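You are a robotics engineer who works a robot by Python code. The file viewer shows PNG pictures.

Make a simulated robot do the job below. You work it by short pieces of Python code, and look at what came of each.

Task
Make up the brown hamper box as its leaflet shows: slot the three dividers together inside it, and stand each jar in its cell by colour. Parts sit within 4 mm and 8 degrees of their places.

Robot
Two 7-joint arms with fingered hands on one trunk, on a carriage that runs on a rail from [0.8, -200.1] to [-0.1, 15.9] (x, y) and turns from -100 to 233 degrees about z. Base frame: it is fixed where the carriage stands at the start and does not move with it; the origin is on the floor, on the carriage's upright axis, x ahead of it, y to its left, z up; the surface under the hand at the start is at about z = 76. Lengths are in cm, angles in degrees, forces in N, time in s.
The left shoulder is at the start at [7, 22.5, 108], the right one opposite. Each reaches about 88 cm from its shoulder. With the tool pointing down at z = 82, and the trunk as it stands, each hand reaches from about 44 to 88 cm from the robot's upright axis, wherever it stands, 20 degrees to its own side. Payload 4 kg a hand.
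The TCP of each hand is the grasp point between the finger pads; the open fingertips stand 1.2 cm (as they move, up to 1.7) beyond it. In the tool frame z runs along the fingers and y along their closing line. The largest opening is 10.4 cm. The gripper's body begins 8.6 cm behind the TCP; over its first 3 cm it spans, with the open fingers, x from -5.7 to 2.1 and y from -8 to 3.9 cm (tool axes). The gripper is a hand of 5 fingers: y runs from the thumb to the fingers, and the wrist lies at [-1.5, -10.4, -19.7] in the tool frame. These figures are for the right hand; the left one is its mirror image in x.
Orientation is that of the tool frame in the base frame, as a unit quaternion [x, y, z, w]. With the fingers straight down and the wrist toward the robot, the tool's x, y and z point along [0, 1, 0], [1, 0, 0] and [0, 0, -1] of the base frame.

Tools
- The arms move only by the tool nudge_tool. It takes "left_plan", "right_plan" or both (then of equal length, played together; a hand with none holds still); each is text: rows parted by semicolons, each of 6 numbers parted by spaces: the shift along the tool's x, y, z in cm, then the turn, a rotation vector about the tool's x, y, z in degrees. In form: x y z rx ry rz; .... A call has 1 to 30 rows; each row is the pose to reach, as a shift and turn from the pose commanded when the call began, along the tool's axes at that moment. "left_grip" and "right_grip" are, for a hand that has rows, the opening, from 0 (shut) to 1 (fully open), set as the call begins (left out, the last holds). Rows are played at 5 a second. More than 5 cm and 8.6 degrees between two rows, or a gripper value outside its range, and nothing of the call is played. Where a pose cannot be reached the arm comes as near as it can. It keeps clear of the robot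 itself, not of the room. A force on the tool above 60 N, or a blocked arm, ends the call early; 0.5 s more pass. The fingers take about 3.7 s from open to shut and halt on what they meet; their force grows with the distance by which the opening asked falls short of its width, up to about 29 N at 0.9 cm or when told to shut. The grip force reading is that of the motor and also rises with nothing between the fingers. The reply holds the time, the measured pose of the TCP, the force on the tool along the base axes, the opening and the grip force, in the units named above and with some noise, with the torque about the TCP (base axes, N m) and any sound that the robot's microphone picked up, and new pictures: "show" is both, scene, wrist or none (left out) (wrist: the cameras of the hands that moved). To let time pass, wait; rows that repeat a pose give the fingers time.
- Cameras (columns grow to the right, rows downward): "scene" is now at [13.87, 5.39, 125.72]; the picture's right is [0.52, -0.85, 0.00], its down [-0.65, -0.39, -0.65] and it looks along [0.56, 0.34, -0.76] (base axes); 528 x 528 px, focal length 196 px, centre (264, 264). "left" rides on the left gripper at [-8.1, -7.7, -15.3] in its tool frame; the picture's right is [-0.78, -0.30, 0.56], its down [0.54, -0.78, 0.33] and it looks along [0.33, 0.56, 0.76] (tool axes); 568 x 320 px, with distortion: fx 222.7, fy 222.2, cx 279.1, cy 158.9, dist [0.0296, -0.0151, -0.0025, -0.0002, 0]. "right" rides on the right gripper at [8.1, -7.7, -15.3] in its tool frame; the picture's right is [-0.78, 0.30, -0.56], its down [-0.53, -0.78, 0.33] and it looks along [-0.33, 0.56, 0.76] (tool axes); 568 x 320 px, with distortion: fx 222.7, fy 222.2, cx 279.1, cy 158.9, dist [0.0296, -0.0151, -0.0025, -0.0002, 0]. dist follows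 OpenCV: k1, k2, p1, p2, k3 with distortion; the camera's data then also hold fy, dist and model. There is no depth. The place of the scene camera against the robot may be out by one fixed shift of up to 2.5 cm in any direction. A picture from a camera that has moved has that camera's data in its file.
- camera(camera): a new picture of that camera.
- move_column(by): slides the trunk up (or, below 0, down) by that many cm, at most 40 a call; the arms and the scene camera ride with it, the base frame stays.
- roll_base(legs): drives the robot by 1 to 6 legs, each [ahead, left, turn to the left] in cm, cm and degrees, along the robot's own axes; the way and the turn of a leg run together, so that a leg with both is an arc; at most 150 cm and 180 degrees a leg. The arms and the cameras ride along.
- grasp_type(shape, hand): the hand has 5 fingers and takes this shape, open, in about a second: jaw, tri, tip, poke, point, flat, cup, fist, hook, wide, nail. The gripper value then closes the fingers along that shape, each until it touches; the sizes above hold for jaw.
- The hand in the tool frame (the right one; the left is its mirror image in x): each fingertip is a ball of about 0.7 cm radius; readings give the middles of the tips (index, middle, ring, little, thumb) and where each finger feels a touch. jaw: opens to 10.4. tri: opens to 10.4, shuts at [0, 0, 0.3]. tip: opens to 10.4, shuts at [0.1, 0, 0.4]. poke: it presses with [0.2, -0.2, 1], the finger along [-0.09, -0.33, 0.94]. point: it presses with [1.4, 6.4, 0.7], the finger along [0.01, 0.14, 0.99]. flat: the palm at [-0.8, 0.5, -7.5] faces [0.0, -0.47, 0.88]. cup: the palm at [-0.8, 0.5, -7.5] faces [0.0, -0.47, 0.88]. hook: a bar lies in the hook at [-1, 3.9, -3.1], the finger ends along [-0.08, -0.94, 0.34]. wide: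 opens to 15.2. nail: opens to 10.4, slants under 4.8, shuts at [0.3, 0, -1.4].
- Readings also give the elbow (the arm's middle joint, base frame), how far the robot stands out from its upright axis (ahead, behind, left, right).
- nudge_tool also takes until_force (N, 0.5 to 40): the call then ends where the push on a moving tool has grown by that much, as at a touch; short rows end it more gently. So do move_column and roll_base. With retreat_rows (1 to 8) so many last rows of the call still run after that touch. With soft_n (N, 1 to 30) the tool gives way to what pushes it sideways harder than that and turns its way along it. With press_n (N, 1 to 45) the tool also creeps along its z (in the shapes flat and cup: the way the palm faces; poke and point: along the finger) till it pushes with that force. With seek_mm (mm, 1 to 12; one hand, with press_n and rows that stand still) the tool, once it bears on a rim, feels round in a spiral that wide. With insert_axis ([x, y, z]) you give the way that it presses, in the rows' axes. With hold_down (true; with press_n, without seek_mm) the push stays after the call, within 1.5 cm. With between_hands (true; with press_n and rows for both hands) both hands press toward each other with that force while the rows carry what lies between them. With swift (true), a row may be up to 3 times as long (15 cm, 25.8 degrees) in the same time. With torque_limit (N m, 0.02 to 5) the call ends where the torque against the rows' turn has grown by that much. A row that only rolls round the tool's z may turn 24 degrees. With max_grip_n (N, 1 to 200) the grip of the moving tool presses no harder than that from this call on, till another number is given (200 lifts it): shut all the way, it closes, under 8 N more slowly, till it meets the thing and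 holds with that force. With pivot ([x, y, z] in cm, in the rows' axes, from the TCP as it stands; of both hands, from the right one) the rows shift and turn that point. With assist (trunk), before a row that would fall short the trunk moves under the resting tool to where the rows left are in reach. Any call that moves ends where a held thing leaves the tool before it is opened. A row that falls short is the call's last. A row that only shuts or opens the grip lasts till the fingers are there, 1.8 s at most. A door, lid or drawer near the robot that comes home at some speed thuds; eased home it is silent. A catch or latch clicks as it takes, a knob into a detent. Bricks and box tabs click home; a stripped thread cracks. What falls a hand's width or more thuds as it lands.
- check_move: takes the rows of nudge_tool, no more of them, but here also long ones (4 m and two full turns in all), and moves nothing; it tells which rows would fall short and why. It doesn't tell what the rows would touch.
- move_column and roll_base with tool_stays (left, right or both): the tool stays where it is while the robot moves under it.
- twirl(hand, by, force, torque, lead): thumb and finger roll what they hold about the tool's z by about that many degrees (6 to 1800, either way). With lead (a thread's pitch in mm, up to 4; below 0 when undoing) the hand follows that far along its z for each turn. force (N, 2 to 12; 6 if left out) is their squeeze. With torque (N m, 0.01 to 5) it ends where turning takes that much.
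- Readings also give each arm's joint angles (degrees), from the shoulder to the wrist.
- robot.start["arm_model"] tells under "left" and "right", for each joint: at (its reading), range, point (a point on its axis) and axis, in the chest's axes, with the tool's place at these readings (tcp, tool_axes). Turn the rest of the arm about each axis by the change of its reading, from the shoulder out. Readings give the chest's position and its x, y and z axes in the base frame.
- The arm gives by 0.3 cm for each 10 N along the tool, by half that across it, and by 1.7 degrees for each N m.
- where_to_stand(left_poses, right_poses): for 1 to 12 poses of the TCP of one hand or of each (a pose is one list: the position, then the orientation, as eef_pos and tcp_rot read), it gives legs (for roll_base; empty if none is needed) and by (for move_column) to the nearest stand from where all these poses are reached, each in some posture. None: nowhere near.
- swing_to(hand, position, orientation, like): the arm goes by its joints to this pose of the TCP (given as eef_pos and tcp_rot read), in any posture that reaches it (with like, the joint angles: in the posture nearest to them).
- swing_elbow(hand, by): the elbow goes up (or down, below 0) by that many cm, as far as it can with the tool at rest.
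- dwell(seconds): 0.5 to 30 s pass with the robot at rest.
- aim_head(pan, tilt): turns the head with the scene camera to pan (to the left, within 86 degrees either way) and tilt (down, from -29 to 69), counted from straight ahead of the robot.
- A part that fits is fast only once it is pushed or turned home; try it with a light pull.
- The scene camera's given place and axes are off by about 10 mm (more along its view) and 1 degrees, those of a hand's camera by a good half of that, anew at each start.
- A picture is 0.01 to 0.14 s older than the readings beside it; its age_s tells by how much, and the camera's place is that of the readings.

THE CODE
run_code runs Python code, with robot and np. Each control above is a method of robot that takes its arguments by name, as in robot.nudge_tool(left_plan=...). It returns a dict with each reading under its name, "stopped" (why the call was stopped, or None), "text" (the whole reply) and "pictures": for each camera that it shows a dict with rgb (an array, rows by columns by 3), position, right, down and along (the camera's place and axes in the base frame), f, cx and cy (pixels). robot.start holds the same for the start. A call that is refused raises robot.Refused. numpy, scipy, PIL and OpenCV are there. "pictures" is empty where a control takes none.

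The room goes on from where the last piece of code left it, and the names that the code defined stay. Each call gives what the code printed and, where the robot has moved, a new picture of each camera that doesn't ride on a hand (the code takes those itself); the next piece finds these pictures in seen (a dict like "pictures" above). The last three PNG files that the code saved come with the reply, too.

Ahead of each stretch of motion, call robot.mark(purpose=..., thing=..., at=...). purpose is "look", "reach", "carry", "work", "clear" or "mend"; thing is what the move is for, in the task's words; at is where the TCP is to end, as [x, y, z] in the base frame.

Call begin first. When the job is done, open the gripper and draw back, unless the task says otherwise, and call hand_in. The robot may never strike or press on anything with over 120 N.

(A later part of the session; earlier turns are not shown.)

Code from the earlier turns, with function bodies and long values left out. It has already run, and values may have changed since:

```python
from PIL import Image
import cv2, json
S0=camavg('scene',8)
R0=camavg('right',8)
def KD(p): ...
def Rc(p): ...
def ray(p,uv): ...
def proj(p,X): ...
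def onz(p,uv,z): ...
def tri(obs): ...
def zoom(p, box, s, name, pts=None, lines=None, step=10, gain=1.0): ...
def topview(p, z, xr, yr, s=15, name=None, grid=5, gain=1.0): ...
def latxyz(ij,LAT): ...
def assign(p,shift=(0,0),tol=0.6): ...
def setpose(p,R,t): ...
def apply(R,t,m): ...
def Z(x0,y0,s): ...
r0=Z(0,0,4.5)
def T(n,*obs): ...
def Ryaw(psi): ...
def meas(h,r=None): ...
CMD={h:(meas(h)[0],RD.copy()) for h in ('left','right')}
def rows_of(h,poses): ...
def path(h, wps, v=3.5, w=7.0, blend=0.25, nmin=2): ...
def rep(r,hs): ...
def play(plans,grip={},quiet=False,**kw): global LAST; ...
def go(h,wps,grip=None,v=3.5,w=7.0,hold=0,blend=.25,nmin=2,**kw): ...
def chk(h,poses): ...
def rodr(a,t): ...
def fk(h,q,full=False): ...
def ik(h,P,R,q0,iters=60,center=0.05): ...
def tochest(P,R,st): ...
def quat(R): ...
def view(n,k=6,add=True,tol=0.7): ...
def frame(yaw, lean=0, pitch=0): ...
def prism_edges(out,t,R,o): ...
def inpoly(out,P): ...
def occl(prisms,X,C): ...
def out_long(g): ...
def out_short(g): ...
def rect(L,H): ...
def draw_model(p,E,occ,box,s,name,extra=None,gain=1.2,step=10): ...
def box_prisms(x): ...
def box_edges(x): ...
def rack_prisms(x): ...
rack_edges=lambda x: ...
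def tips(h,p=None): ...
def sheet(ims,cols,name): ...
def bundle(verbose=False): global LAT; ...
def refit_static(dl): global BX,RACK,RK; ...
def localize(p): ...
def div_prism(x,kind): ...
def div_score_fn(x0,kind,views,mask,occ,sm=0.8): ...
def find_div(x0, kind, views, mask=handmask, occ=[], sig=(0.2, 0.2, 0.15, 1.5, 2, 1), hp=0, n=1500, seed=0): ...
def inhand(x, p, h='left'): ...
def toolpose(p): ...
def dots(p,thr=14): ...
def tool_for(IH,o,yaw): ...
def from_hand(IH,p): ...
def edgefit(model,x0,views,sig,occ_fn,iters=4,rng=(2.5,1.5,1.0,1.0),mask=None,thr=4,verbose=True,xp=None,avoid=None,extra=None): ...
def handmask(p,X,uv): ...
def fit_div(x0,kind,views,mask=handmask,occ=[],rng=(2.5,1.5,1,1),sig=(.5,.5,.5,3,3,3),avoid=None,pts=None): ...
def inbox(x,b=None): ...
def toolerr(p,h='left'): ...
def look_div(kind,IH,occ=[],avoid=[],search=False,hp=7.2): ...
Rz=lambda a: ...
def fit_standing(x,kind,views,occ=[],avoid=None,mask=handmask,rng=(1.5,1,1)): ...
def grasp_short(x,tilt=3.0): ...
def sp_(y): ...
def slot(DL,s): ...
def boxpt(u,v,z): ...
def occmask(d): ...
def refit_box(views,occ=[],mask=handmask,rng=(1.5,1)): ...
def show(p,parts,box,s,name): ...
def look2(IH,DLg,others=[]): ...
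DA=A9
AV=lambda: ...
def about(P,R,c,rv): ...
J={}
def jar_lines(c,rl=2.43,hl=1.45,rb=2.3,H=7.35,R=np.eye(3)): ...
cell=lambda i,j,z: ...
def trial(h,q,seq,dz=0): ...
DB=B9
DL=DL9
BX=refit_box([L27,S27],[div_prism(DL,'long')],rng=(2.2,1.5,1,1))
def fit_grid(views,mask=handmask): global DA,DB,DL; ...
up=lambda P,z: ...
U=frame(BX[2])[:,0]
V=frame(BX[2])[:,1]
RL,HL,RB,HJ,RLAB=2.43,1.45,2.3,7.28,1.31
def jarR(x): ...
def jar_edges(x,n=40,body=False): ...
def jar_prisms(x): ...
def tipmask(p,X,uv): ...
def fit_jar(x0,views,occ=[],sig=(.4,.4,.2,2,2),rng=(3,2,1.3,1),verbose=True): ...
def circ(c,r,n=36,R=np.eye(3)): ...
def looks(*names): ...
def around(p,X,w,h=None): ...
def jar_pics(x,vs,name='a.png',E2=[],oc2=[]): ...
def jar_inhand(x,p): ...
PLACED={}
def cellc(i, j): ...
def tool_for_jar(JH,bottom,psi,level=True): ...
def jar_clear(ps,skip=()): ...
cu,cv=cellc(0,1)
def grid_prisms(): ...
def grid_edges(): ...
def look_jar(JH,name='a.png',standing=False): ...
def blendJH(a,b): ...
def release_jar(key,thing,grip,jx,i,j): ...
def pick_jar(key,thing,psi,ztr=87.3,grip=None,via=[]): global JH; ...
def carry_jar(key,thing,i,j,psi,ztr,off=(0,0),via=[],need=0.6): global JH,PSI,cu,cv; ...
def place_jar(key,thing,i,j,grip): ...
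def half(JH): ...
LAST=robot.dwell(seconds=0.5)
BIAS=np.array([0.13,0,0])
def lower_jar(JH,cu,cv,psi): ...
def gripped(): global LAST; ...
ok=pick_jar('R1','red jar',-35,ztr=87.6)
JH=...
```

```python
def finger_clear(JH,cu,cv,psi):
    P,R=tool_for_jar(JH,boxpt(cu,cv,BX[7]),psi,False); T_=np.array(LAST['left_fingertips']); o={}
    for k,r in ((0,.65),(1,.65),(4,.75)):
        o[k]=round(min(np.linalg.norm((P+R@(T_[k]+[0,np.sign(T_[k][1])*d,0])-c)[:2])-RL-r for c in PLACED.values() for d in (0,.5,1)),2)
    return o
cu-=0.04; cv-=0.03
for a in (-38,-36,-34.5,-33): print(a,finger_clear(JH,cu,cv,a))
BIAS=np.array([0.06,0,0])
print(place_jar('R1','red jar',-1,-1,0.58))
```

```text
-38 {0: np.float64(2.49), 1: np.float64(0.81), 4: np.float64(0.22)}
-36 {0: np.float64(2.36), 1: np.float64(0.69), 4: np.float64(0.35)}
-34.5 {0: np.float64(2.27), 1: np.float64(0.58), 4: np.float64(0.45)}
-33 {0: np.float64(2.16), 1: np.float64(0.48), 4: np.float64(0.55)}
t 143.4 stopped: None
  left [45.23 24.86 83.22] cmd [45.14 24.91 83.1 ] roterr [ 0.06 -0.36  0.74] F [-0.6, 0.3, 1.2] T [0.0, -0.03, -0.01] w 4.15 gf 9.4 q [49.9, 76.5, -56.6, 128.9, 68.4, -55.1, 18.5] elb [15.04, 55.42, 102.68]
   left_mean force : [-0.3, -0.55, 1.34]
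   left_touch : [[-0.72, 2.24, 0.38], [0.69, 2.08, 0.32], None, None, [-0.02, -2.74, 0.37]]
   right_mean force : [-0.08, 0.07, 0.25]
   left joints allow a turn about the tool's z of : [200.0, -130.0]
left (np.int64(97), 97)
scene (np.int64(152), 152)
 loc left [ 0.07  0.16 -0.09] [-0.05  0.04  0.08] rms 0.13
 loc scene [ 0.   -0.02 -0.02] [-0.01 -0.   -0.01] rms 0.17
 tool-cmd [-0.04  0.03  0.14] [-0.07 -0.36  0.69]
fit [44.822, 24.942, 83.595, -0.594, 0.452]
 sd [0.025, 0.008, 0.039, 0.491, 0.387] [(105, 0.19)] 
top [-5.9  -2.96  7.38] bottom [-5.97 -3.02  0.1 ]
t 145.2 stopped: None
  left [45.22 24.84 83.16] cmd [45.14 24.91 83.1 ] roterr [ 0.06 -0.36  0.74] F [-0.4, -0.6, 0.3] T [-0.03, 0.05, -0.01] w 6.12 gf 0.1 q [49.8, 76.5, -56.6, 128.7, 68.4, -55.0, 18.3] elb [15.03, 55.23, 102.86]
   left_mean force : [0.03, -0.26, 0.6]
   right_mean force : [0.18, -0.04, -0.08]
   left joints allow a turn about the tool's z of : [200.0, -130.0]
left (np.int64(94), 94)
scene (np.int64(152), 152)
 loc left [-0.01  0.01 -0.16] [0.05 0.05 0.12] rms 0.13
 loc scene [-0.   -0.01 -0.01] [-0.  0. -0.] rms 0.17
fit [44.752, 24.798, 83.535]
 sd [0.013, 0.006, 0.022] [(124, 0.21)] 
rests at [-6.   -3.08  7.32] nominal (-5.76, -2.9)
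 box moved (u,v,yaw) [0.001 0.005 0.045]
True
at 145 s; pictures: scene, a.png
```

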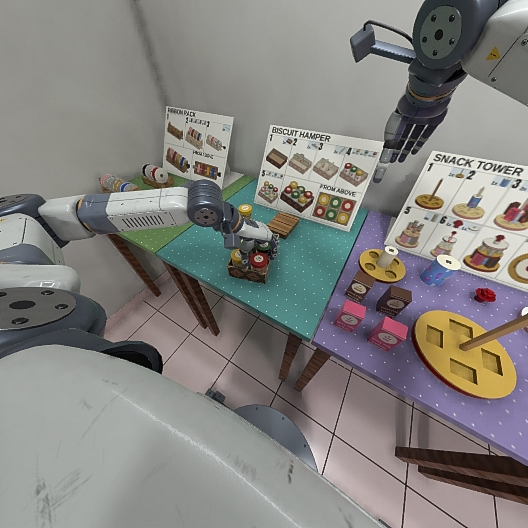

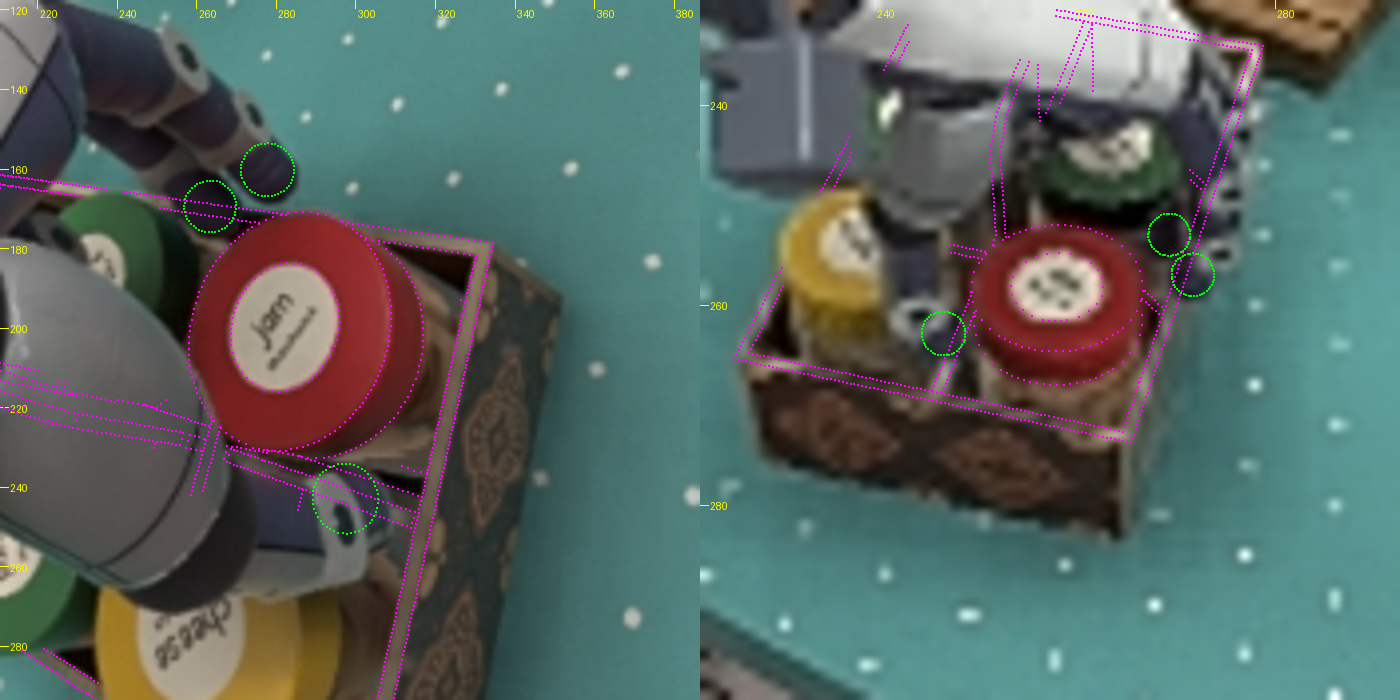

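```python
jr=PLACED.pop('R1')
P0,R0_=CMD['left']
robot.mark(purpose='mend',thing='red jar',at=(P0+0.15*R0_[:,0]).tolist())
go('left',[(P0-0.25*R0_[:,0]-[0,0,0.08],R0_)],grip=0.0,nmin=1,hold=5,max_grip_n=10)
print(gripped())
vs=looks('left','scene'); toolerr(vs[0]); oc=grid_prisms()+sum([jar_prisms(c) for c in PLACED.values()],[])
jg=fit_jar(np.r_[jr,0,0],vs,occ=oc,sig=(.3,.3,.05,1.5,1.5)); jar_pics(jg,vs,'a.png',grid_edges(),oc); JH=jar_inhand(jg,vs[0]); print(JH,inbox(np.r_[jg[:3],0,0,0])[:3])
```

```text
t 146.8 stopped: None
  left [44.86 24.83 83.12] cmd [45.   24.7  83.02] roterr [-0.05 -0.41  0.74] F [-0.3, -0.9, 0.1] T [-0.06, -0.01, -0.03] w 4.22 gf 9.7 q [49.6, 76.5, -56.7, 129.1, 67.9, -54.9, 18.9] elb [15.03, 55.23, 102.86]
   left_mean force : [0.05, -0.09, 0.22]
   left_touch : [[-0.73, 2.29, 0.4], [0.79, 2.3, 0.45], None, None, [0.09, -2.5, 0.23]]
   right_mean force : [-0.01, 0.25, -0.07]
   left joints allow a turn about the tool's z of : [200.0, -130.0]
True
left (np.int64(93), 93)
scene (np.int64(152), 152)
 loc left [-0.05  0.02 -0.1 ] [-0.07  0.11  0.01] rms 0.13
 loc scene [-0.   -0.01 -0.01] [-0.01 -0.   -0.01] rms 0.17
 tool-cmd [-0.04  0.12  0.02] [-0.07 -0.35  0.69]
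fit [44.778, 24.784, 83.61, 0.154, -0.033]
 sd [0.02, 0.007, 0.031, 0.448, 0.322] [(101, 0.15)] 
(array([-0.13376592, -0.12005727, -0.57406592]), array([-0.00001494,  0.00681707, -0.99997676])) [-5.98 -3.1   7.39]
at 147 s; pictures: scene, a.png
```

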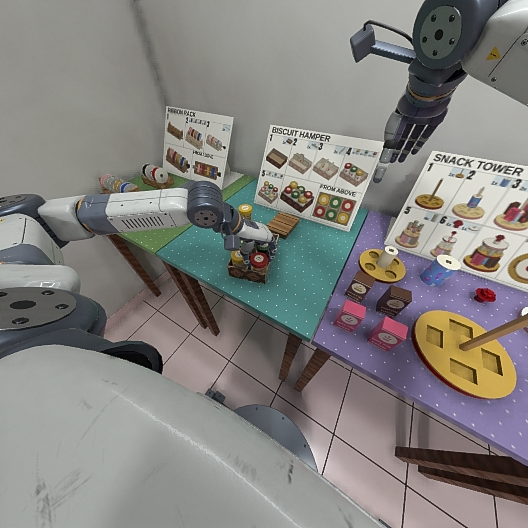

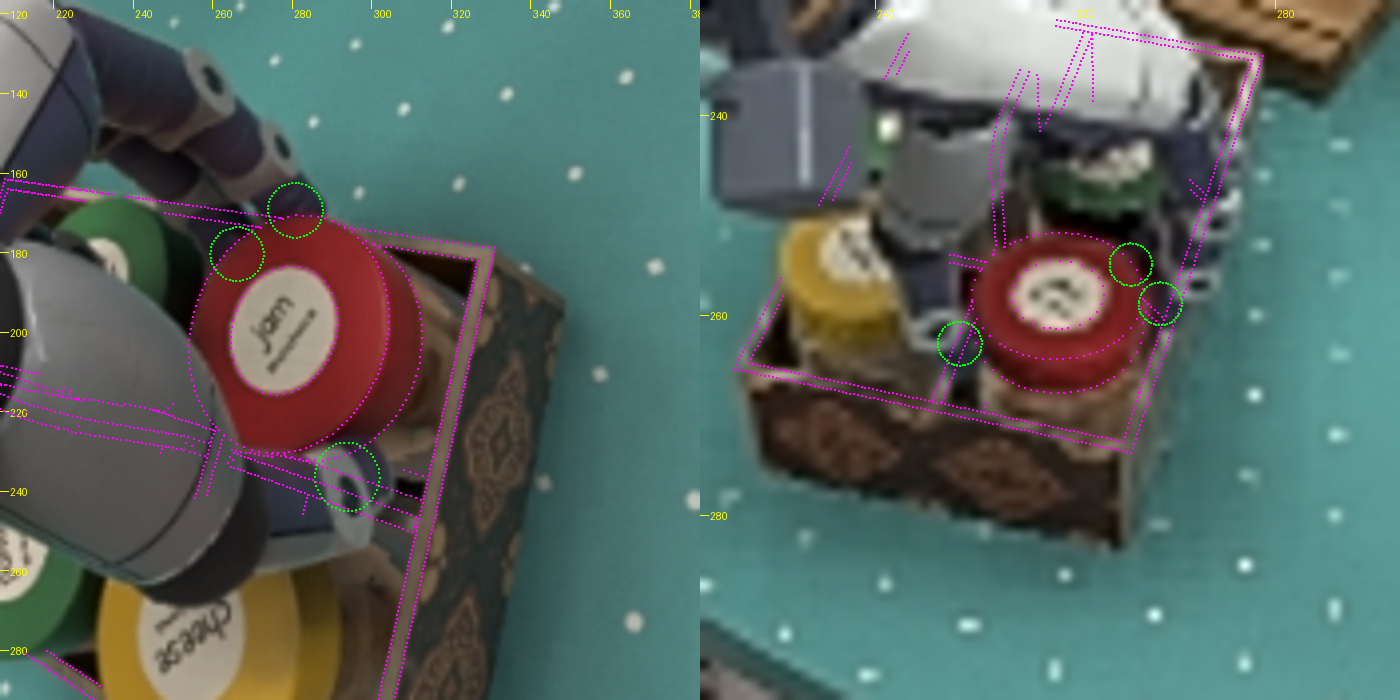

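```python
cu,cv=-5.70,-2.87
for a in (-35,-33,-31): print(a,finger_clear((JH[0],np.array([0,0,-1.])),cu,cv,a))
P0,R0_=CMD['left']; t_=inbox(np.r_[jg[:3],0,0,0]); d=(cu-t_[0])*U+(cv-t_[1])*V
ps=[(P0+d*f+[0,0,z],Rz(1.5*f)@R0_) for f,z in ((0,.2),(.15,.38),(.6,.4),(1,.35),(1,.18),(1,.03),(1,-.05),(1,-.05))]
play({'left':ps},until_force=3)
jx,vs=look_jar(JH)
```

```text
-35 {0: np.float64(2.1), 1: np.float64(0.33), 4: np.float64(0.26)}
-33 {0: np.float64(1.97), 1: np.float64(0.2), 4: np.float64(0.39)}
-31 {0: np.float64(1.83), 1: np.float64(0.07), 4: np.float64(0.53)}
t 148.6 stopped: None
  left [45.28 25.07 83.03] cmd [45.2  25.   82.97] roterr [ 0.12 -0.46  0.26] F [0.2, 0.3, 1.6] T [-0.03, 0.02, -0.02] w 4.18 gf 9.9 q [49.5, 76.6, -56.6, 128.8, 67.3, -55.0, 19.8] elb [14.81, 55.18, 102.74]
   left_touch : [[-0.71, 2.38, 0.37], [0.8, 2.19, 0.42], None, None, [-0.05, -2.59, 0.37]]
   left joints allow a turn about the tool's z of : [200.0, -130.0]
left (np.int64(98), 98)
scene (np.int64(147), 147)
 loc left [ 0.01  0.01 -0.05] [0.   0.   0.07] rms 0.14
 loc scene [-0.   -0.01 -0.02] [-0.01 -0.01 -0.01] rms 0.17
 tool-cmd [0.03 0.16 0.05] [-0.05 -0.38  0.36]
fit [45.023, 25.174, 83.616, -0.049, 0.083]
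 sd [0.024, 0.007, 0.038, 0.473, 0.348] [(102, 0.15)] 
top [-5.64 -2.79  7.4 ] bottom [-5.65 -2.8   0.12]
at 149 s; pictures: scene, a.png
```

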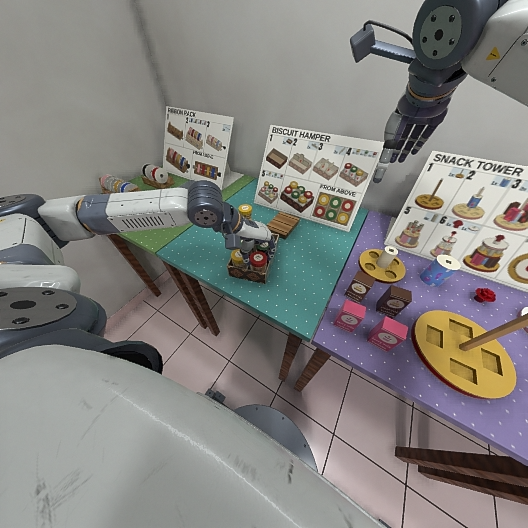

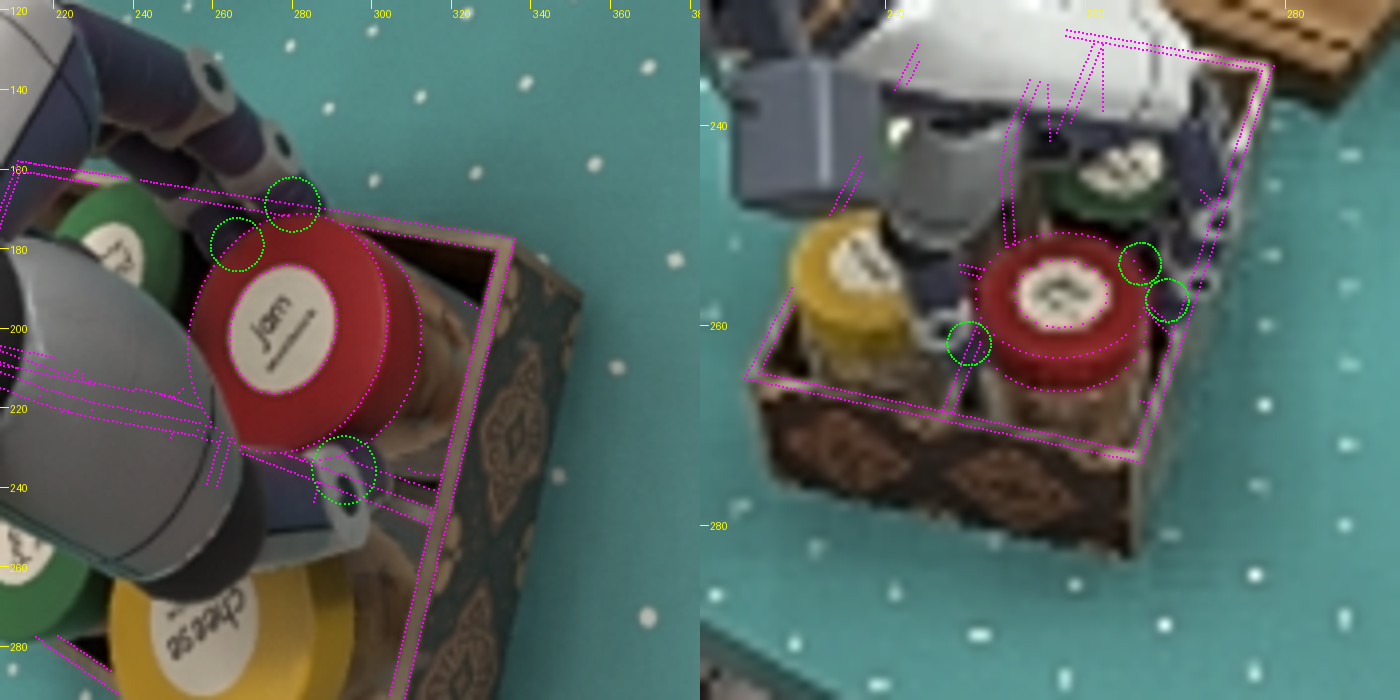

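```python
release_jar('R1','red jar',0.56,jx,-1,-1)
chk('left',[(cell(-1,-1,88),Ryaw(-34)),(up(J['Y1'],88),Ryaw(15)),(up(J['Y1'],82.7),Ryaw(15)),(up(J['Y1'],90),Ryaw(15)),(cell(1,-1,90),Ryaw(55)),(cell(1,-1,83),Ryaw(55)),(cell(1,-1,92),Ryaw(55))])
```

```text
t 150.3 stopped: None
  left [45.18 25.19 82.87] cmd [45.2  25.   82.97] roterr [-0.04 -0.41  0.32] F [0.0, 0.7, 1.1] T [-0.03, -0.01, 0.03] w 5.89 gf 0.0 q [49.4, 76.5, -56.6, 128.7, 67.1, -55.0, 19.8] elb [14.94, 55.39, 102.4]
   left_mean force : [0.03, -0.25, 0.42]
   right_mean force : [-0.22, 0.03, 0.02]
   left joints allow a turn about the tool's z of : [200.0, -130.0]
left (np.int64(96), 97)
scene (np.int64(151), 152)
 loc left [-0.   -0.07  0.01] [-0.01  0.    0.07] rms 0.14
 loc scene [-0.   -0.02 -0.01] [-0.01 -0.   -0.01] rms 0.18
fit [45.037, 25.19, 83.561]
 sd [0.013, 0.006, 0.021] [(122, 0.17)] 
rests at [-5.62 -2.78  7.34] nominal (-5.76, -2.9)
 box moved (u,v,yaw) [0.002 0.006 0.045]
every row is in reach
left fingertips at the last pose, as now bent (base frame): [[58.8, 30.9, 91.6], [57.3, 31.9, 91.6], [53.5, 29.3, 97.6], [52.6, 29.8, 98.2], [53.9, 25.4, 91.7]]
at 150 s; pictures: scene, a.png
```

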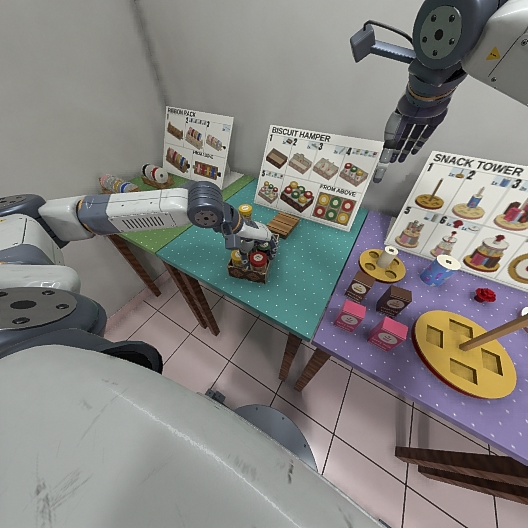

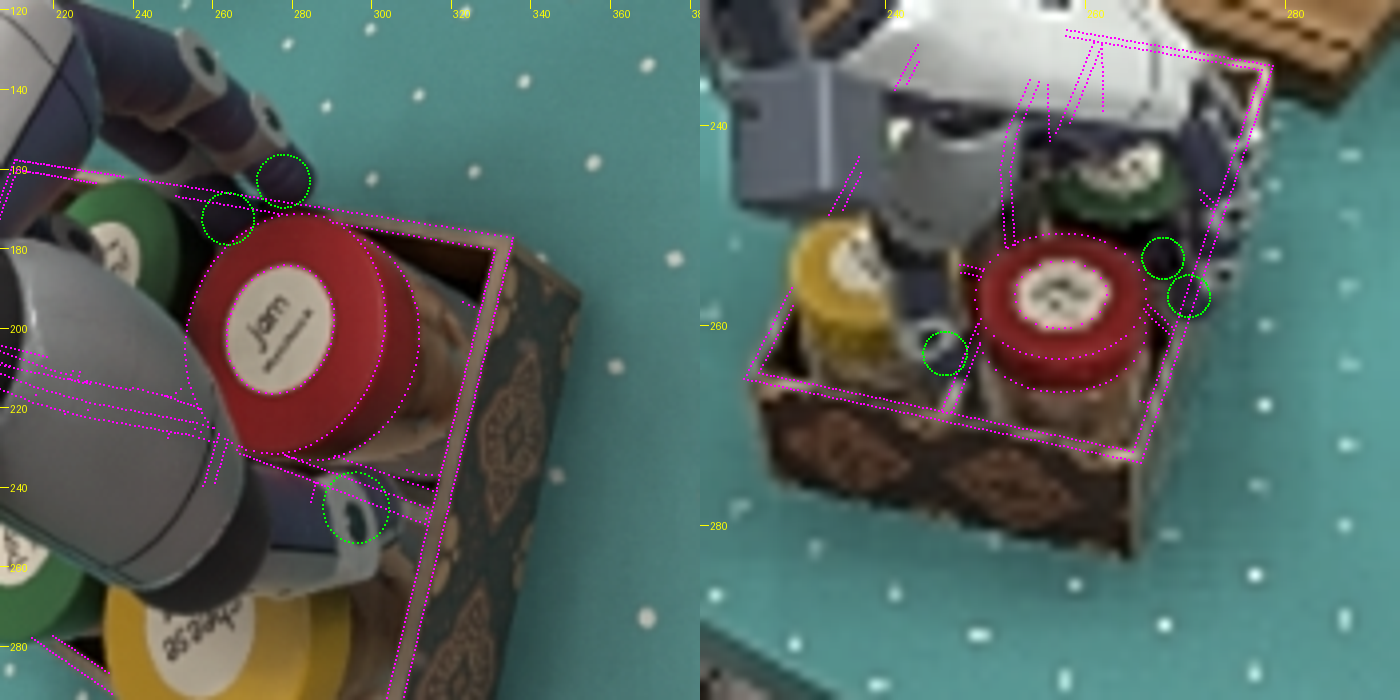

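```python
P0,R0_=CMD['left']
go('left',[(up(P0,87.6),R0_)],v=1.6)
ok=pick_jar('Y1','yellow jar',15,ztr=88,grip=0.67); print(ok)
_cellc=cellc
def cellc(i,j): return (5.73,-2.87)
if gripped():
    JH=half(JH)
    jx=carry_jar('Y1','yellow jar',1,-1,55,89.8,off=(0.3,-0.3),via=[(boxpt(13.5,-3.0,89.8),Ryaw(50))])
    for a in (52,54,56,58): print(a,finger_clear(JH,cu,cv,a))
```

```text
t 151.7 stopped: None
  left [45.37 25.18 87.43] cmd [45.2 25.  87.6] roterr [-0.04 -0.41  0.32] F [0.9, 0.3, -0.3] T [0.03, 0.04, 0.01] w 5.88 gf 0.0 q [54.3, 76.6, -52.7, 129.6, 73.8, -61.2, 19.1] elb [15.63, 55.28, 103.5]
   left joints allow a turn about the tool's z of : [200.0, -130.0]
t 155.6 stopped: None
  left [64.12 43.29 82.74] cmd [64.29 43.11 82.7 ] roterr [-0.28 -0.36  0.44] F [-0.3, 0.4, -0.4] T [-0.01, -0.04, -0.02] w 7.04 gf 0.0 q [59.0, 60.7, -55.3, 86.4, 52.4, -65.9, 39.6] elb [23.35, 51.06, 99.85]
   left joints allow a turn about the tool's z of : [100.0, -120.0]
left (np.int64(51), 52)
scene (np.int64(181), 181)
 loc left [ 0.1  -0.11  0.05] [-0.01 -0.06  0.13] rms 0.16
 loc scene [-0.01  0.01 -0.02] [0.02 0.   0.01] rms 0.18
 tool-cmd [-0.02  0.19  0.03] [-0.2  -0.26  0.41]
fit [64.218, 42.983, 83.128]
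 sd [0.008, 0.012, 0.02] [(136, 0.26)] 
jar in tool [-0.29 -0.13 -0.39]
t 156.8 stopped: None
  left [64.07 43.08 82.83] cmd [64.25 42.89 82.7 ] roterr [-0.28 -0.36  0.44] F [-0.2, 0.0, -0.1] T [0.0, 0.02, 0.0] w 4.45 gf 6.1 q [59.0, 60.7, -55.3, 86.7, 52.2, -66.1, 39.9] elb [23.35, 51.06, 99.85]
   left_mean force : [0.33, -0.09, 0.19]
   left_touch : [[-0.67, 2.17, 0.39], [0.69, 2.16, 0.46], None, None, [0.04, -2.63, 0.36]]
   right_mean force : [0.03, -0.08, -0.04]
   left joints allow a turn about the tool's z of : [100.0, -120.0]
left (np.int64(47), 48)
scene (np.int64(179), 180)
 loc left [ 0.05 -0.01  0.07] [-0.05 -0.05  0.03] rms 0.17
 loc scene [-0.01  0.   -0.01] [0.01 0.01 0.  ] rms 0.18
fit [64.124, 42.965, 83.103, 0.54, -0.702]
 sd [0.012, 0.017, 0.033, 0.36, 0.456] [(112, 0.25)] 
(array([-0.11529883, -0.15127275, -0.36359682]), array([-0.01059799, -0.01123574, -0.99988071]))
False
t 157.3 stopped: None
  left [64.06 43.08 82.8 ] cmd [64.25 42.89 82.7 ] roterr [-0.3  -0.2   0.44] F [-0.5, 0.3, 0.4] T [0.05, 0.03, 0.01] w 4.3 gf 9.6 q [59.0, 60.7, -55.3, 86.7, 52.2, -66.1, 39.9] elb [23.35, 51.06, 99.85]
   left_mean force : [0.02, 0.28, 0.06]
   left_touch : [[-0.67, 2.27, 0.29], [0.81, 2.27, 0.37], None, None, [-0.06, -2.5, 0.25]]
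   right_mean force : [-0.12, -0.32, 0.13]
cell 5.73 -2.87
clear {'tab': 2.7, 'box': 1.2, 'G1': 3.6, 'R2': 1.2, 'Y2': 8.4, 'G2': 1.1, 'R1': 6.8} 15 rows
t 160.8 stopped: None
  left [56.38 28.5  88.71] cmd [56.33 28.21 88.82] roterr [-0.14 -0.07  0.56] F [0.3, -1.0, -0.9] T [0.01, 0.03, 0.01] w 4.17 gf 9.8 q [73.9, 46.9, -68.4, 107.6, 45.1, -113.7, 101.3] elb [30.91, 46.14, 102.08]
   left_touch : [[-0.73, 2.29, 0.37], [0.74, 2.27, 0.39], None, None, [0.01, -2.57, 0.34]]
   left joints allow a turn about the tool's z of : [250.0, -80.0]
left (np.int64(100), 100)
scene (np.int64(178), 178)
 loc left [ 0.    0.07 -0.05] [-0.12  0.1   0.14] rms 0.21
 loc scene [-0.01  0.   -0.  ] [0.01 0.01 0.01] rms 0.18
 tool-cmd [ 0.13  0.19 -0.02] [-0.09 -0.08  0.55]
fit [56.488, 28.245, 89.168, 1.122, 0.753]
 sd [0.008, 0.023, 0.038, 0.369, 0.505] [(108, 0.22)] 
top [ 6.23 -3.05 12.95] bottom [ 6.17 -2.88  5.67]
(array([-0.10279707, -0.11434553, -0.36483898]), array([-0.01462499, -0.00744391, -0.99986534]))
52 {0: np.float64(2.5), 1: np.float64(0.73), 4: np.float64(0.14)}
54 {0: np.float64(2.38), 1: np.float64(0.61), 4: np.float64(0.27)}
56 {0: np.float64(2.25), 1: np.float64(0.48), 4: np.float64(0.41)}
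58 {0: np.float64(2.11), 1: np.float64(0.34), 4: np.float64(0.55)}
at 161 s; pictures: scene, a.png
```

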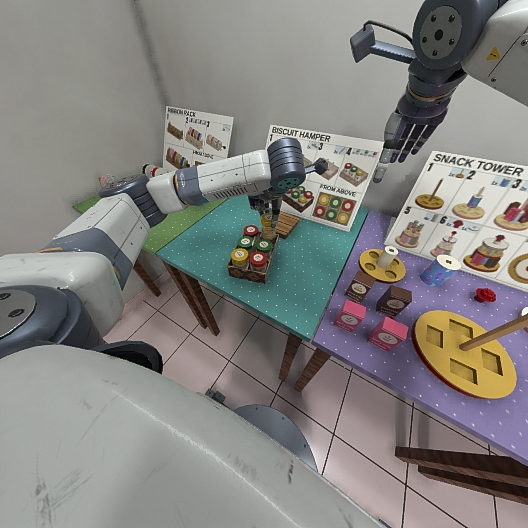

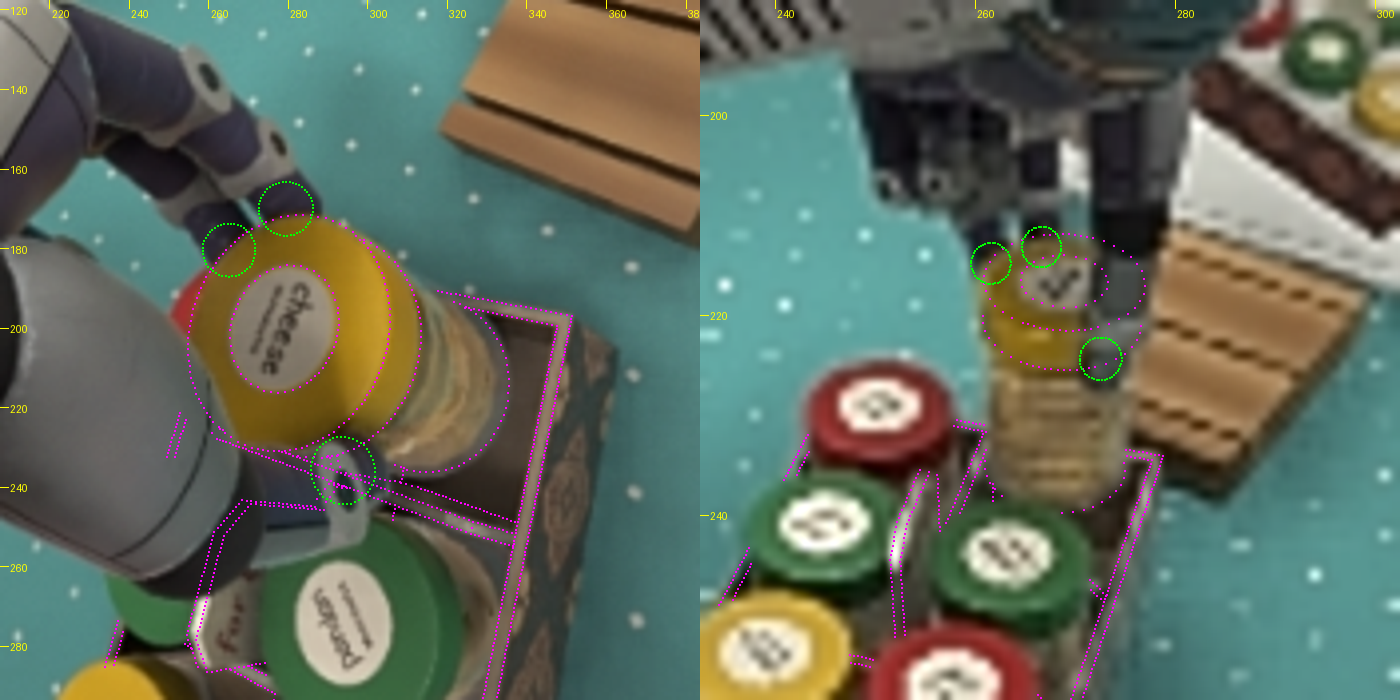

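```python
JH=half(JH); BIAS=np.array([0.05,0.17,0]); PSI=55.5
Pa,R=tool_for_jar(JH,boxpt(cu,cv,BX[3]+0.55),PSI,False); Pb,_=tool_for_jar(JH,boxpt(cu,cv,BX[7]),PSI,False); Pa=Pa-BIAS; Pb=Pb-BIAS
P0,_=CMD['left']; ps=[(P0+(Pa-P0)*f,R) for f in (0.4,0.8)]+[(Pa,R)]+[(up(Pb,z),R) for z in np.linspace(Pa[2]-0.35,Pb[2]+0.7,10)]
r=play({'left':ps},until_force=3)
jx,vs=look_jar(JH)
if not r['stopped']:
    P,Rt=toolpose(vs[0]); b=inbox(np.r_[jx[:3]-Rt@JH[1]*HJ,0,0,0]); d=(cu-b[0])*U+(cv-b[1])*V; print('bottom',b[:3],'corr',d.round(2))
    P0,R0_=CMD['left']
    play({'left':[(P0+d*f-[0,0,z],R0_) for f,z in ((.6,.15),(1,.35),(1,.55),(1,.68),(1,.76),(1,.76))]},until_force=3)
    jx,vs=look_jar(JH)
```

```text
t 163.9 stopped: None
  left [56.02 28.43 83.82] cmd [55.92 28.21 83.83] roterr [-0.03 -0.11  0.42] F [-0.1, -0.8, -1.2] T [0.01, 0.04, 0.02] w 4.21 gf 10.0 q [75.1, 48.5, -78.6, 107.7, 45.6, -106.6, 107.7] elb [30.38, 46.65, 102.1]
   left_touch : [[-0.71, 2.26, 0.44], [0.77, 2.3, 0.39], None, None, [0.02, -2.56, 0.25]]
   left joints allow a turn about the tool's z of : [260.0, -70.0]
left (np.int64(87), 87)
scene (np.int64(180), 180)
 loc left [ 0.01 -0.05  0.  ] [0.02 0.11 0.06] rms 0.15
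 loc scene [ 0.   -0.01  0.  ] [ 0.01 -0.01  0.02] rms 0.18
 tool-cmd [ 0.2   0.2  -0.03] [-0.08 -0.05  0.46]
fit [56.132, 28.244, 84.231, 0.817, 1.242]
 sd [0.008, 0.023, 0.038, 0.364, 0.492] [(107, 0.21)] 
top [ 5.88 -2.95  8.01] bottom [ 5.76 -2.8   0.74]
bottom [ 5.87 -2.9   0.73] corr [-0.14 -0.01  0.  ]
t 165.3 stopped: None
  left [55.88 28.27 83.09] cmd [55.78 28.2  83.07] roterr [-0.03 -0.11  0.42] F [-0.1, -0.6, 1.5] T [0.04, -0.03, 0.02] w 4.22 gf 9.2 q [74.3, 48.6, -78.8, 107.9, 45.0, -106.1, 108.2] elb [30.33, 46.86, 101.72]
   left_touch : [[-0.7, 2.26, 0.39], [0.78, 2.23, 0.42], None, None, [0.04, -2.62, 0.27]]
   left joints allow a turn about the tool's z of : [260.0, -70.0]
left (np.int64(85), 85)
scene (np.int64(173), 173)
 loc left [ 0.02  0.   -0.08] [-0.02  0.1   0.02] rms 0.14
 loc scene [ 0.   -0.01  0.  ] [0.   0.   0.01] rms 0.18
 tool-cmd [0.18 0.19 0.04] [-0.09 -0.16  0.48]
fit [55.956, 28.265, 83.494, 1.379, 0.056]
 sd [0.008, 0.024, 0.039, 0.374, 0.515] [(105, 0.2)] 
top [ 5.72 -2.88  7.28] bottom [ 5.76 -2.71 -0.  ]
at 165 s; pictures: scene, a.png
```

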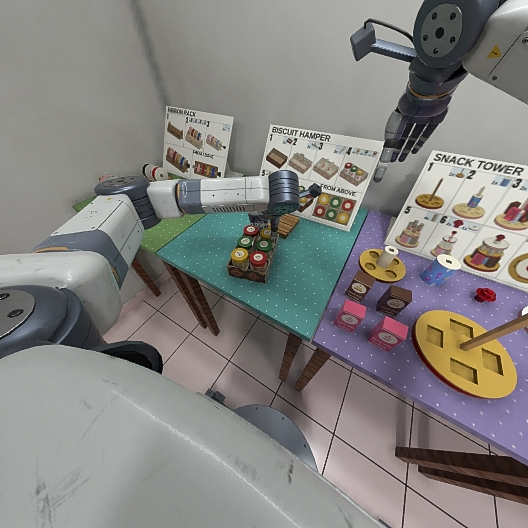

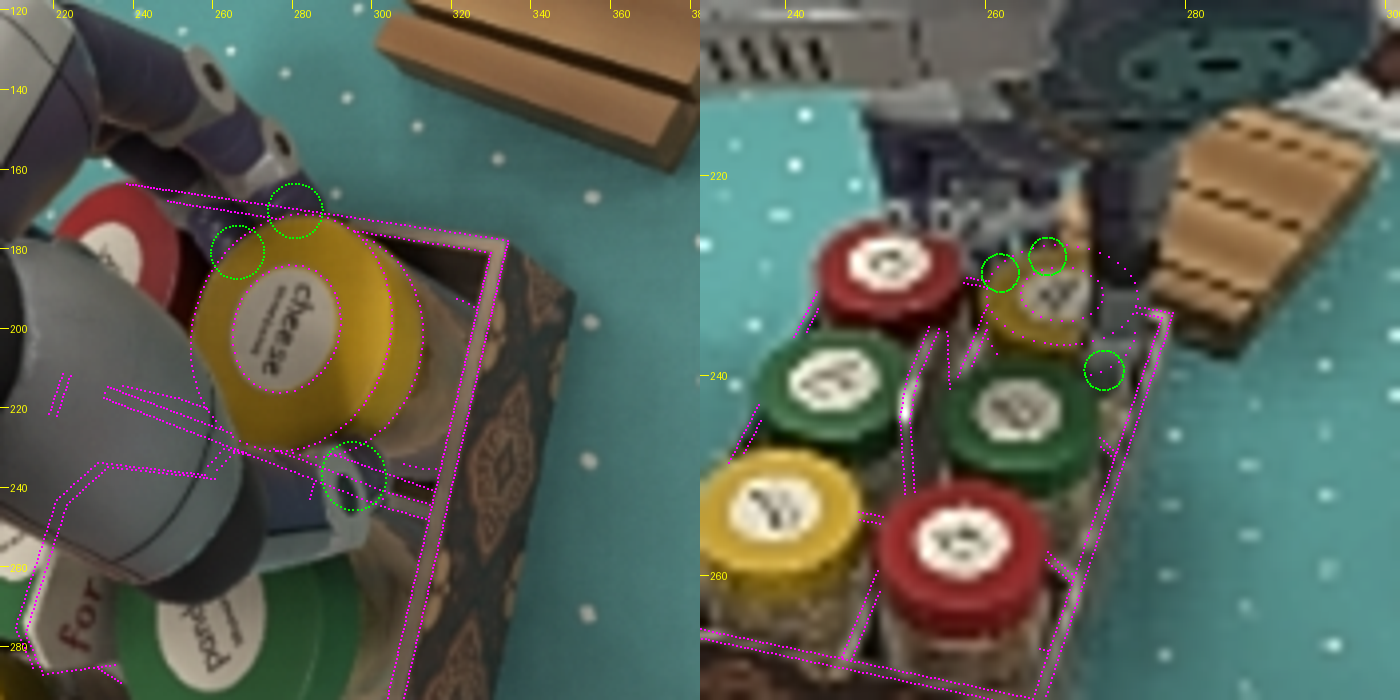

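```python
release_jar('Y1','yellow jar',0.56,jx,1,-1)
t_=inbox(np.r_[PLACED['Y1'],0,0,0])
if np.hypot(t_[0]-5.7,t_[1]+2.87)<0.24:
    P0,R0_=CMD['left']; Pe=np.array([46,39,98.])
    robot.mark(purpose='clear',thing='hamper box',at=Pe.tolist())
    go('left',[(up(P0,85.5),R0_),(up(P0,89),R0_),(Pe,Ryaw(10))],v=2.0,w=7)
    LF=view('left',add=False); SF=view('scene',add=False); RF=view('right',add=False)
    for p in (LF,SF,RF): localize(p)
    allj=lambda skip=None:sum([jar_prisms(c) for k,c in PLACED.items() if k!=skip],[])
    BX=refit_box([LF,SF,RF],allj(),mask=tipmask)
    for k in PLACED:
        x=fit_jar(np.r_[PLACED[k],0,0],[LF,SF,RF],occ=grid_prisms()+allj(k),verbose=False,sig=(.3,.3,.2,2,2),rng=(2,1.3,1)); print(k,inbox(np.r_[x[:3],0,0,0])[:3],'tilt',x[3:].round(1))
    for n,x,kind in (('long',DL,'long'),('near',DA,'short'),('far',DB,'short')):
        y=fit_div(x,kind,[LF,SF,RF],occ=box_prisms(BX)+allj(),rng=(1.5,1,1),sig=(.2,.2,.15,1.5,1.5,1)); print(n,inbox(y))
    zoom(LF,(270,60,490,280),5,'a.png',gain=1.2,step=0)
    sheet([zoom(p,(60,90,528,420),1.6,None,step=0) for p in (S0,SF)],2,'b.png')
```

```text
t 166.8 stopped: None
  left [55.88 28.29 83.04] cmd [55.78 28.2  83.07] roterr [-0.03 -0.11  0.42] F [-0.8, 0.0, 0.4] T [0.0, -0.01, 0.0] w 5.84 gf 0.1 q [74.2, 48.6, -78.8, 107.9, 45.0, -106.1, 108.2] elb [30.33, 46.86, 101.72]
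   left_mean force : [-0.02, -0.18, 0.49]
   right_mean force : [-0.13, 0.0, 0.03]
   left joints allow a turn about the tool's z of : [260.0, -70.0]
left (np.int64(86), 86)
scene (np.int64(173), 173)
 loc left [ 0.08 -0.05  0.01] [-0.02  0.16  0.04] rms 0.14
 loc scene [-0.   -0.01 -0.01] [-0.    0.    0.01] rms 0.18
fit [55.898, 28.196, 83.546]
 sd [0.007, 0.014, 0.022] [(121, 0.28)] 
rests at [ 5.65 -2.93  7.33] nominal (5.76, -2.9)
 box moved (u,v,yaw) [-0.003 -0.     0.005]
t 170.1 stopped: None
  left [45.87 39.02 97.92] cmd [46. 39. 98.] roterr [ 0.09 -0.07  0.71] F [0.3, 1.0, 0.1] T [0.04, 0.0, 0.03] w 5.84 gf 0.1 q [90.2, 87.7, -70.6, 125.4, 73.7, -81.0, 48.1] elb [10.27, 56.42, 108.25]
   left joints allow a turn about the tool's z of : [210.0, -130.0]
left (np.int64(166), 166)
scene (np.int64(190), 190)
right (np.int64(96), 97)
 loc left [0.05 0.08 0.04] [0.09 0.01 0.08] rms 0.14
 loc scene [-0.   -0.02 -0.01] [-0.   -0.01  0.03] rms 0.18
 loc right [-0.01  0.   -0.01] [ 0.   -0.01 -0.01] rms 0.11
 box moved (u,v,yaw) [-0.008 -0.011  0.013]
G1 [-0.05  2.93  7.4 ] tilt [1.3 0.6]
R2 [5.8  2.99 7.25] tilt [ 0.3 -0.6]
Y2 [-5.75  2.83  7.79] tilt [-0.4 -1. ]
G2 [ 0.02 -2.88  7.52] tilt [0.9 0.6]
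R1 [-5.53 -2.77  7.36] tilt [-0.1  1.6]
Y1 [ 5.66 -2.81  7.03] tilt [-0.7 -2.7]
fit [49.634, 29.426, 76.276, 16.714, -0.077, 0.363]
 sd [0.04, 0.015, 0.067, 0.063, 0.09, 0.472] [(200, 0.15), (32, 0.25)] 
long [-0.02  0.01  0.06  0.48 -0.08  0.36]
fit [46.974, 28.529, 76.237, 106.54, 0.196, -0.55]
 sd [0.034, 0.045, 0.091, 0.197, 0.39, 0.869] [(96, 0.19), (10, 0.33)] 
near [-2.82 -0.11  0.02 90.31  0.2  -0.55]
fit [52.455, 30.181, 76.073, 105.433, 1.159, -0.805]
 sd [0.041, 0.049, 0.083, 0.334, 0.361, 0.89] [(41, 0.16), (8, 0.45), (23, 0.17)] 
far [ 2.9  -0.05 -0.15 89.2   1.16 -0.81]
at 170 s; pictures: scene, a.png, b.png
```

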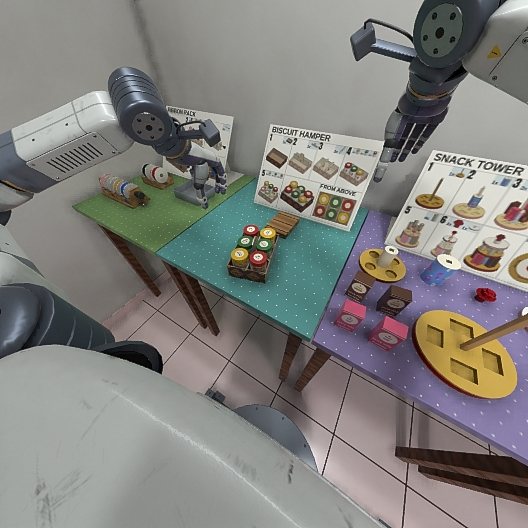

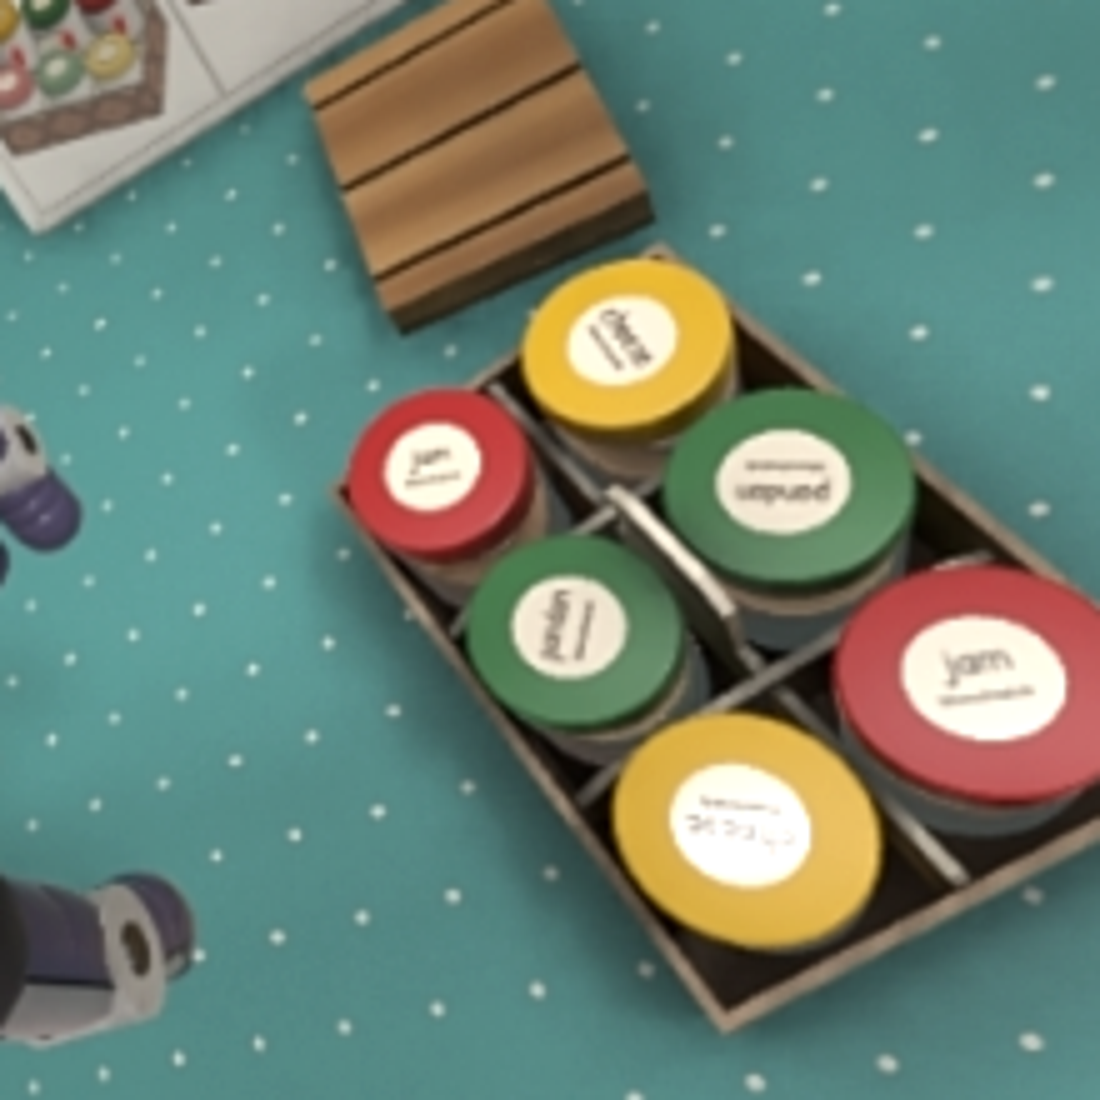

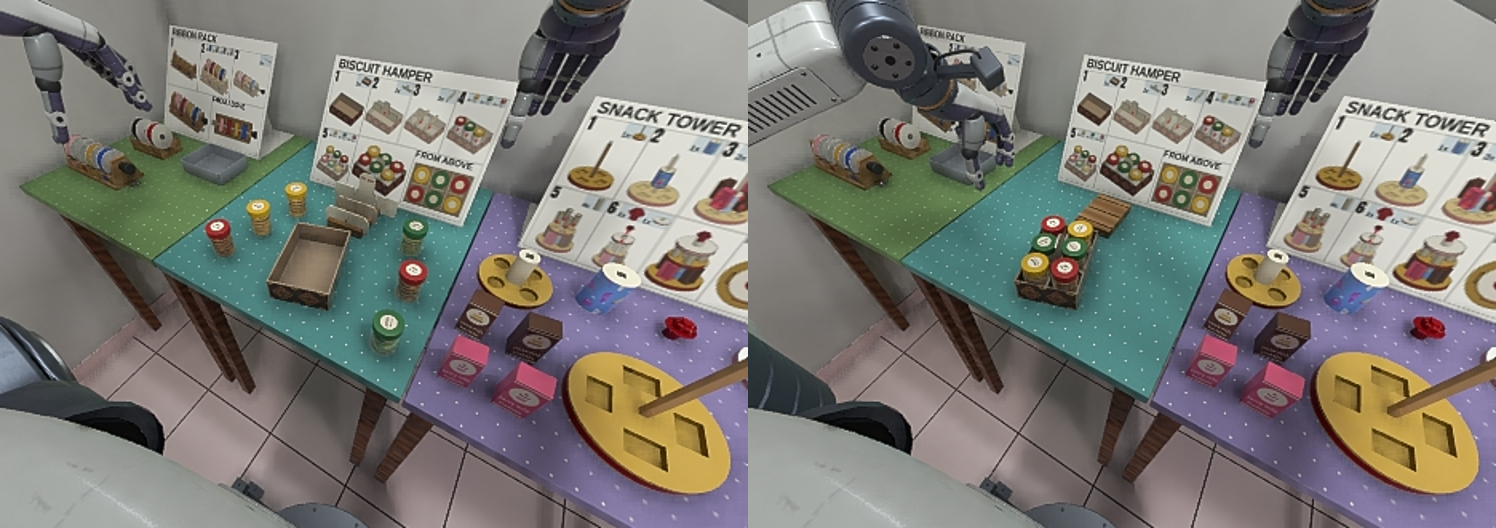

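```python
def label_uv(p,c):
    s=30; im=np.array(topview(p,c[2],(c[0]-2,c[0]+2),(c[1]-2,c[1]+2),s,None,0)).astype(float)[...,2]
    yy,xx=np.mgrid[:im.shape[0],:im.shape[1]]; rr=np.hypot(xx-60,yy-60)/s
    th=(np.median(im[(rr>1.7)&(rr<1.95)])+np.percentile(im[rr<1.1],80))/2
    m=(im>th)&(rr<1.8); hull=cv2.convexHull(np.argwhere(m).astype(np.float32)); M=cv2.moments(hull)
    return proj(p,np.array([c[0]+2-M['m10']/M['m00']/s,c[1]+2-M['m01']/M['m00']/s,c[2]]))
for k,c in PLACED.items():
    X,e=tri([(p,label_uv(p,c)) for p in (LF,SF)]); print(k,inbox(np.r_[X,0,0,0])[:3],e)
tv=topview(LF,83.5,(BX[0]-12,BX[0]+12),(BX[1]-12,BX[1]+12),25,None,0).rotate(-90-BX[2],Image.BICUBIC)
src=np.float32([r0(815,305),r0(1100,500),r0(997,643),r0(722,482)]); Hm=cv2.getPerspectiveTransform(src,np.float32([[80,150],[520,150],[520,450],[80,450]]))
sheet([tv,Image.fromarray(cv2.warpPerspective(R0['rgb'],Hm,(600,600),flags=cv2.INTER_CUBIC))],2,'a.png')
```

```text
G1 [0.   2.93 7.26] [array([-0. ,  0.1]), array([ 0., -0.])]
R2 [5.89 3.   7.17] [array([-0.,  0.]), array([ 0., -0.])]
Y2 [-5.65  2.82  7.24] [array([-0.,  0.]), array([ 0., -0.])]
G2 [ 0.13 -2.94  7.24] [array([ 0. , -0.1]), array([-0.,  0.])]
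R1 [-5.51 -2.78  7.24] [array([ 0. , -0.1]), array([-0.,  0.])]
Y1 [ 5.6  -2.78  7.25] [array([ 0., -0.]), array([-0.,  0.])]
at 170 s; pictures: a.png
```

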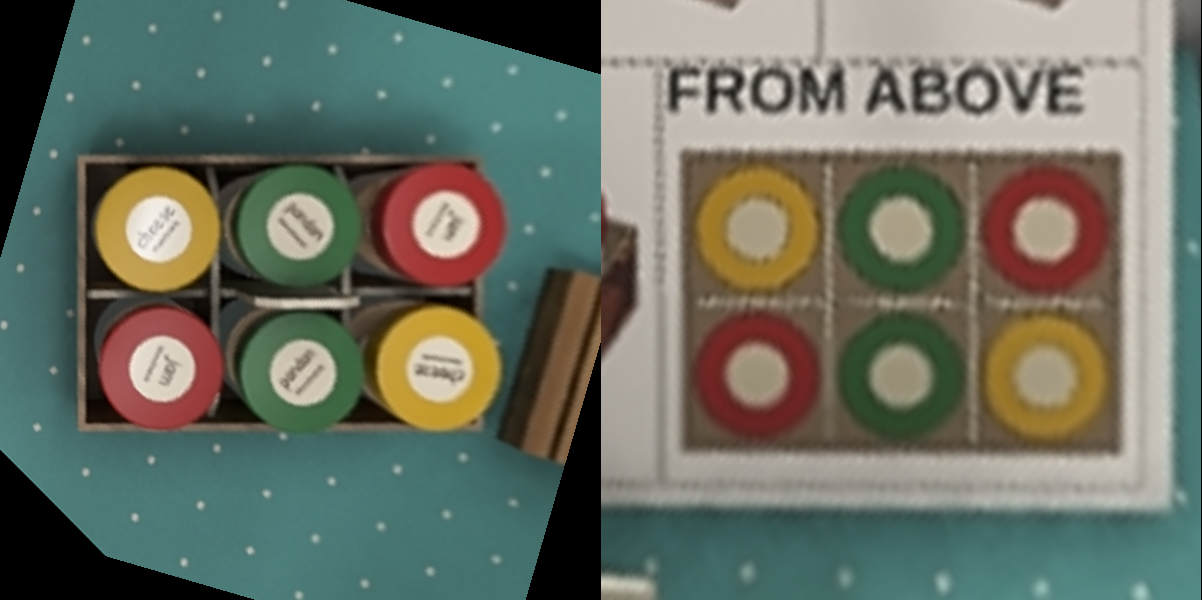

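Request:
hand_in()

```text
Handed in.
```

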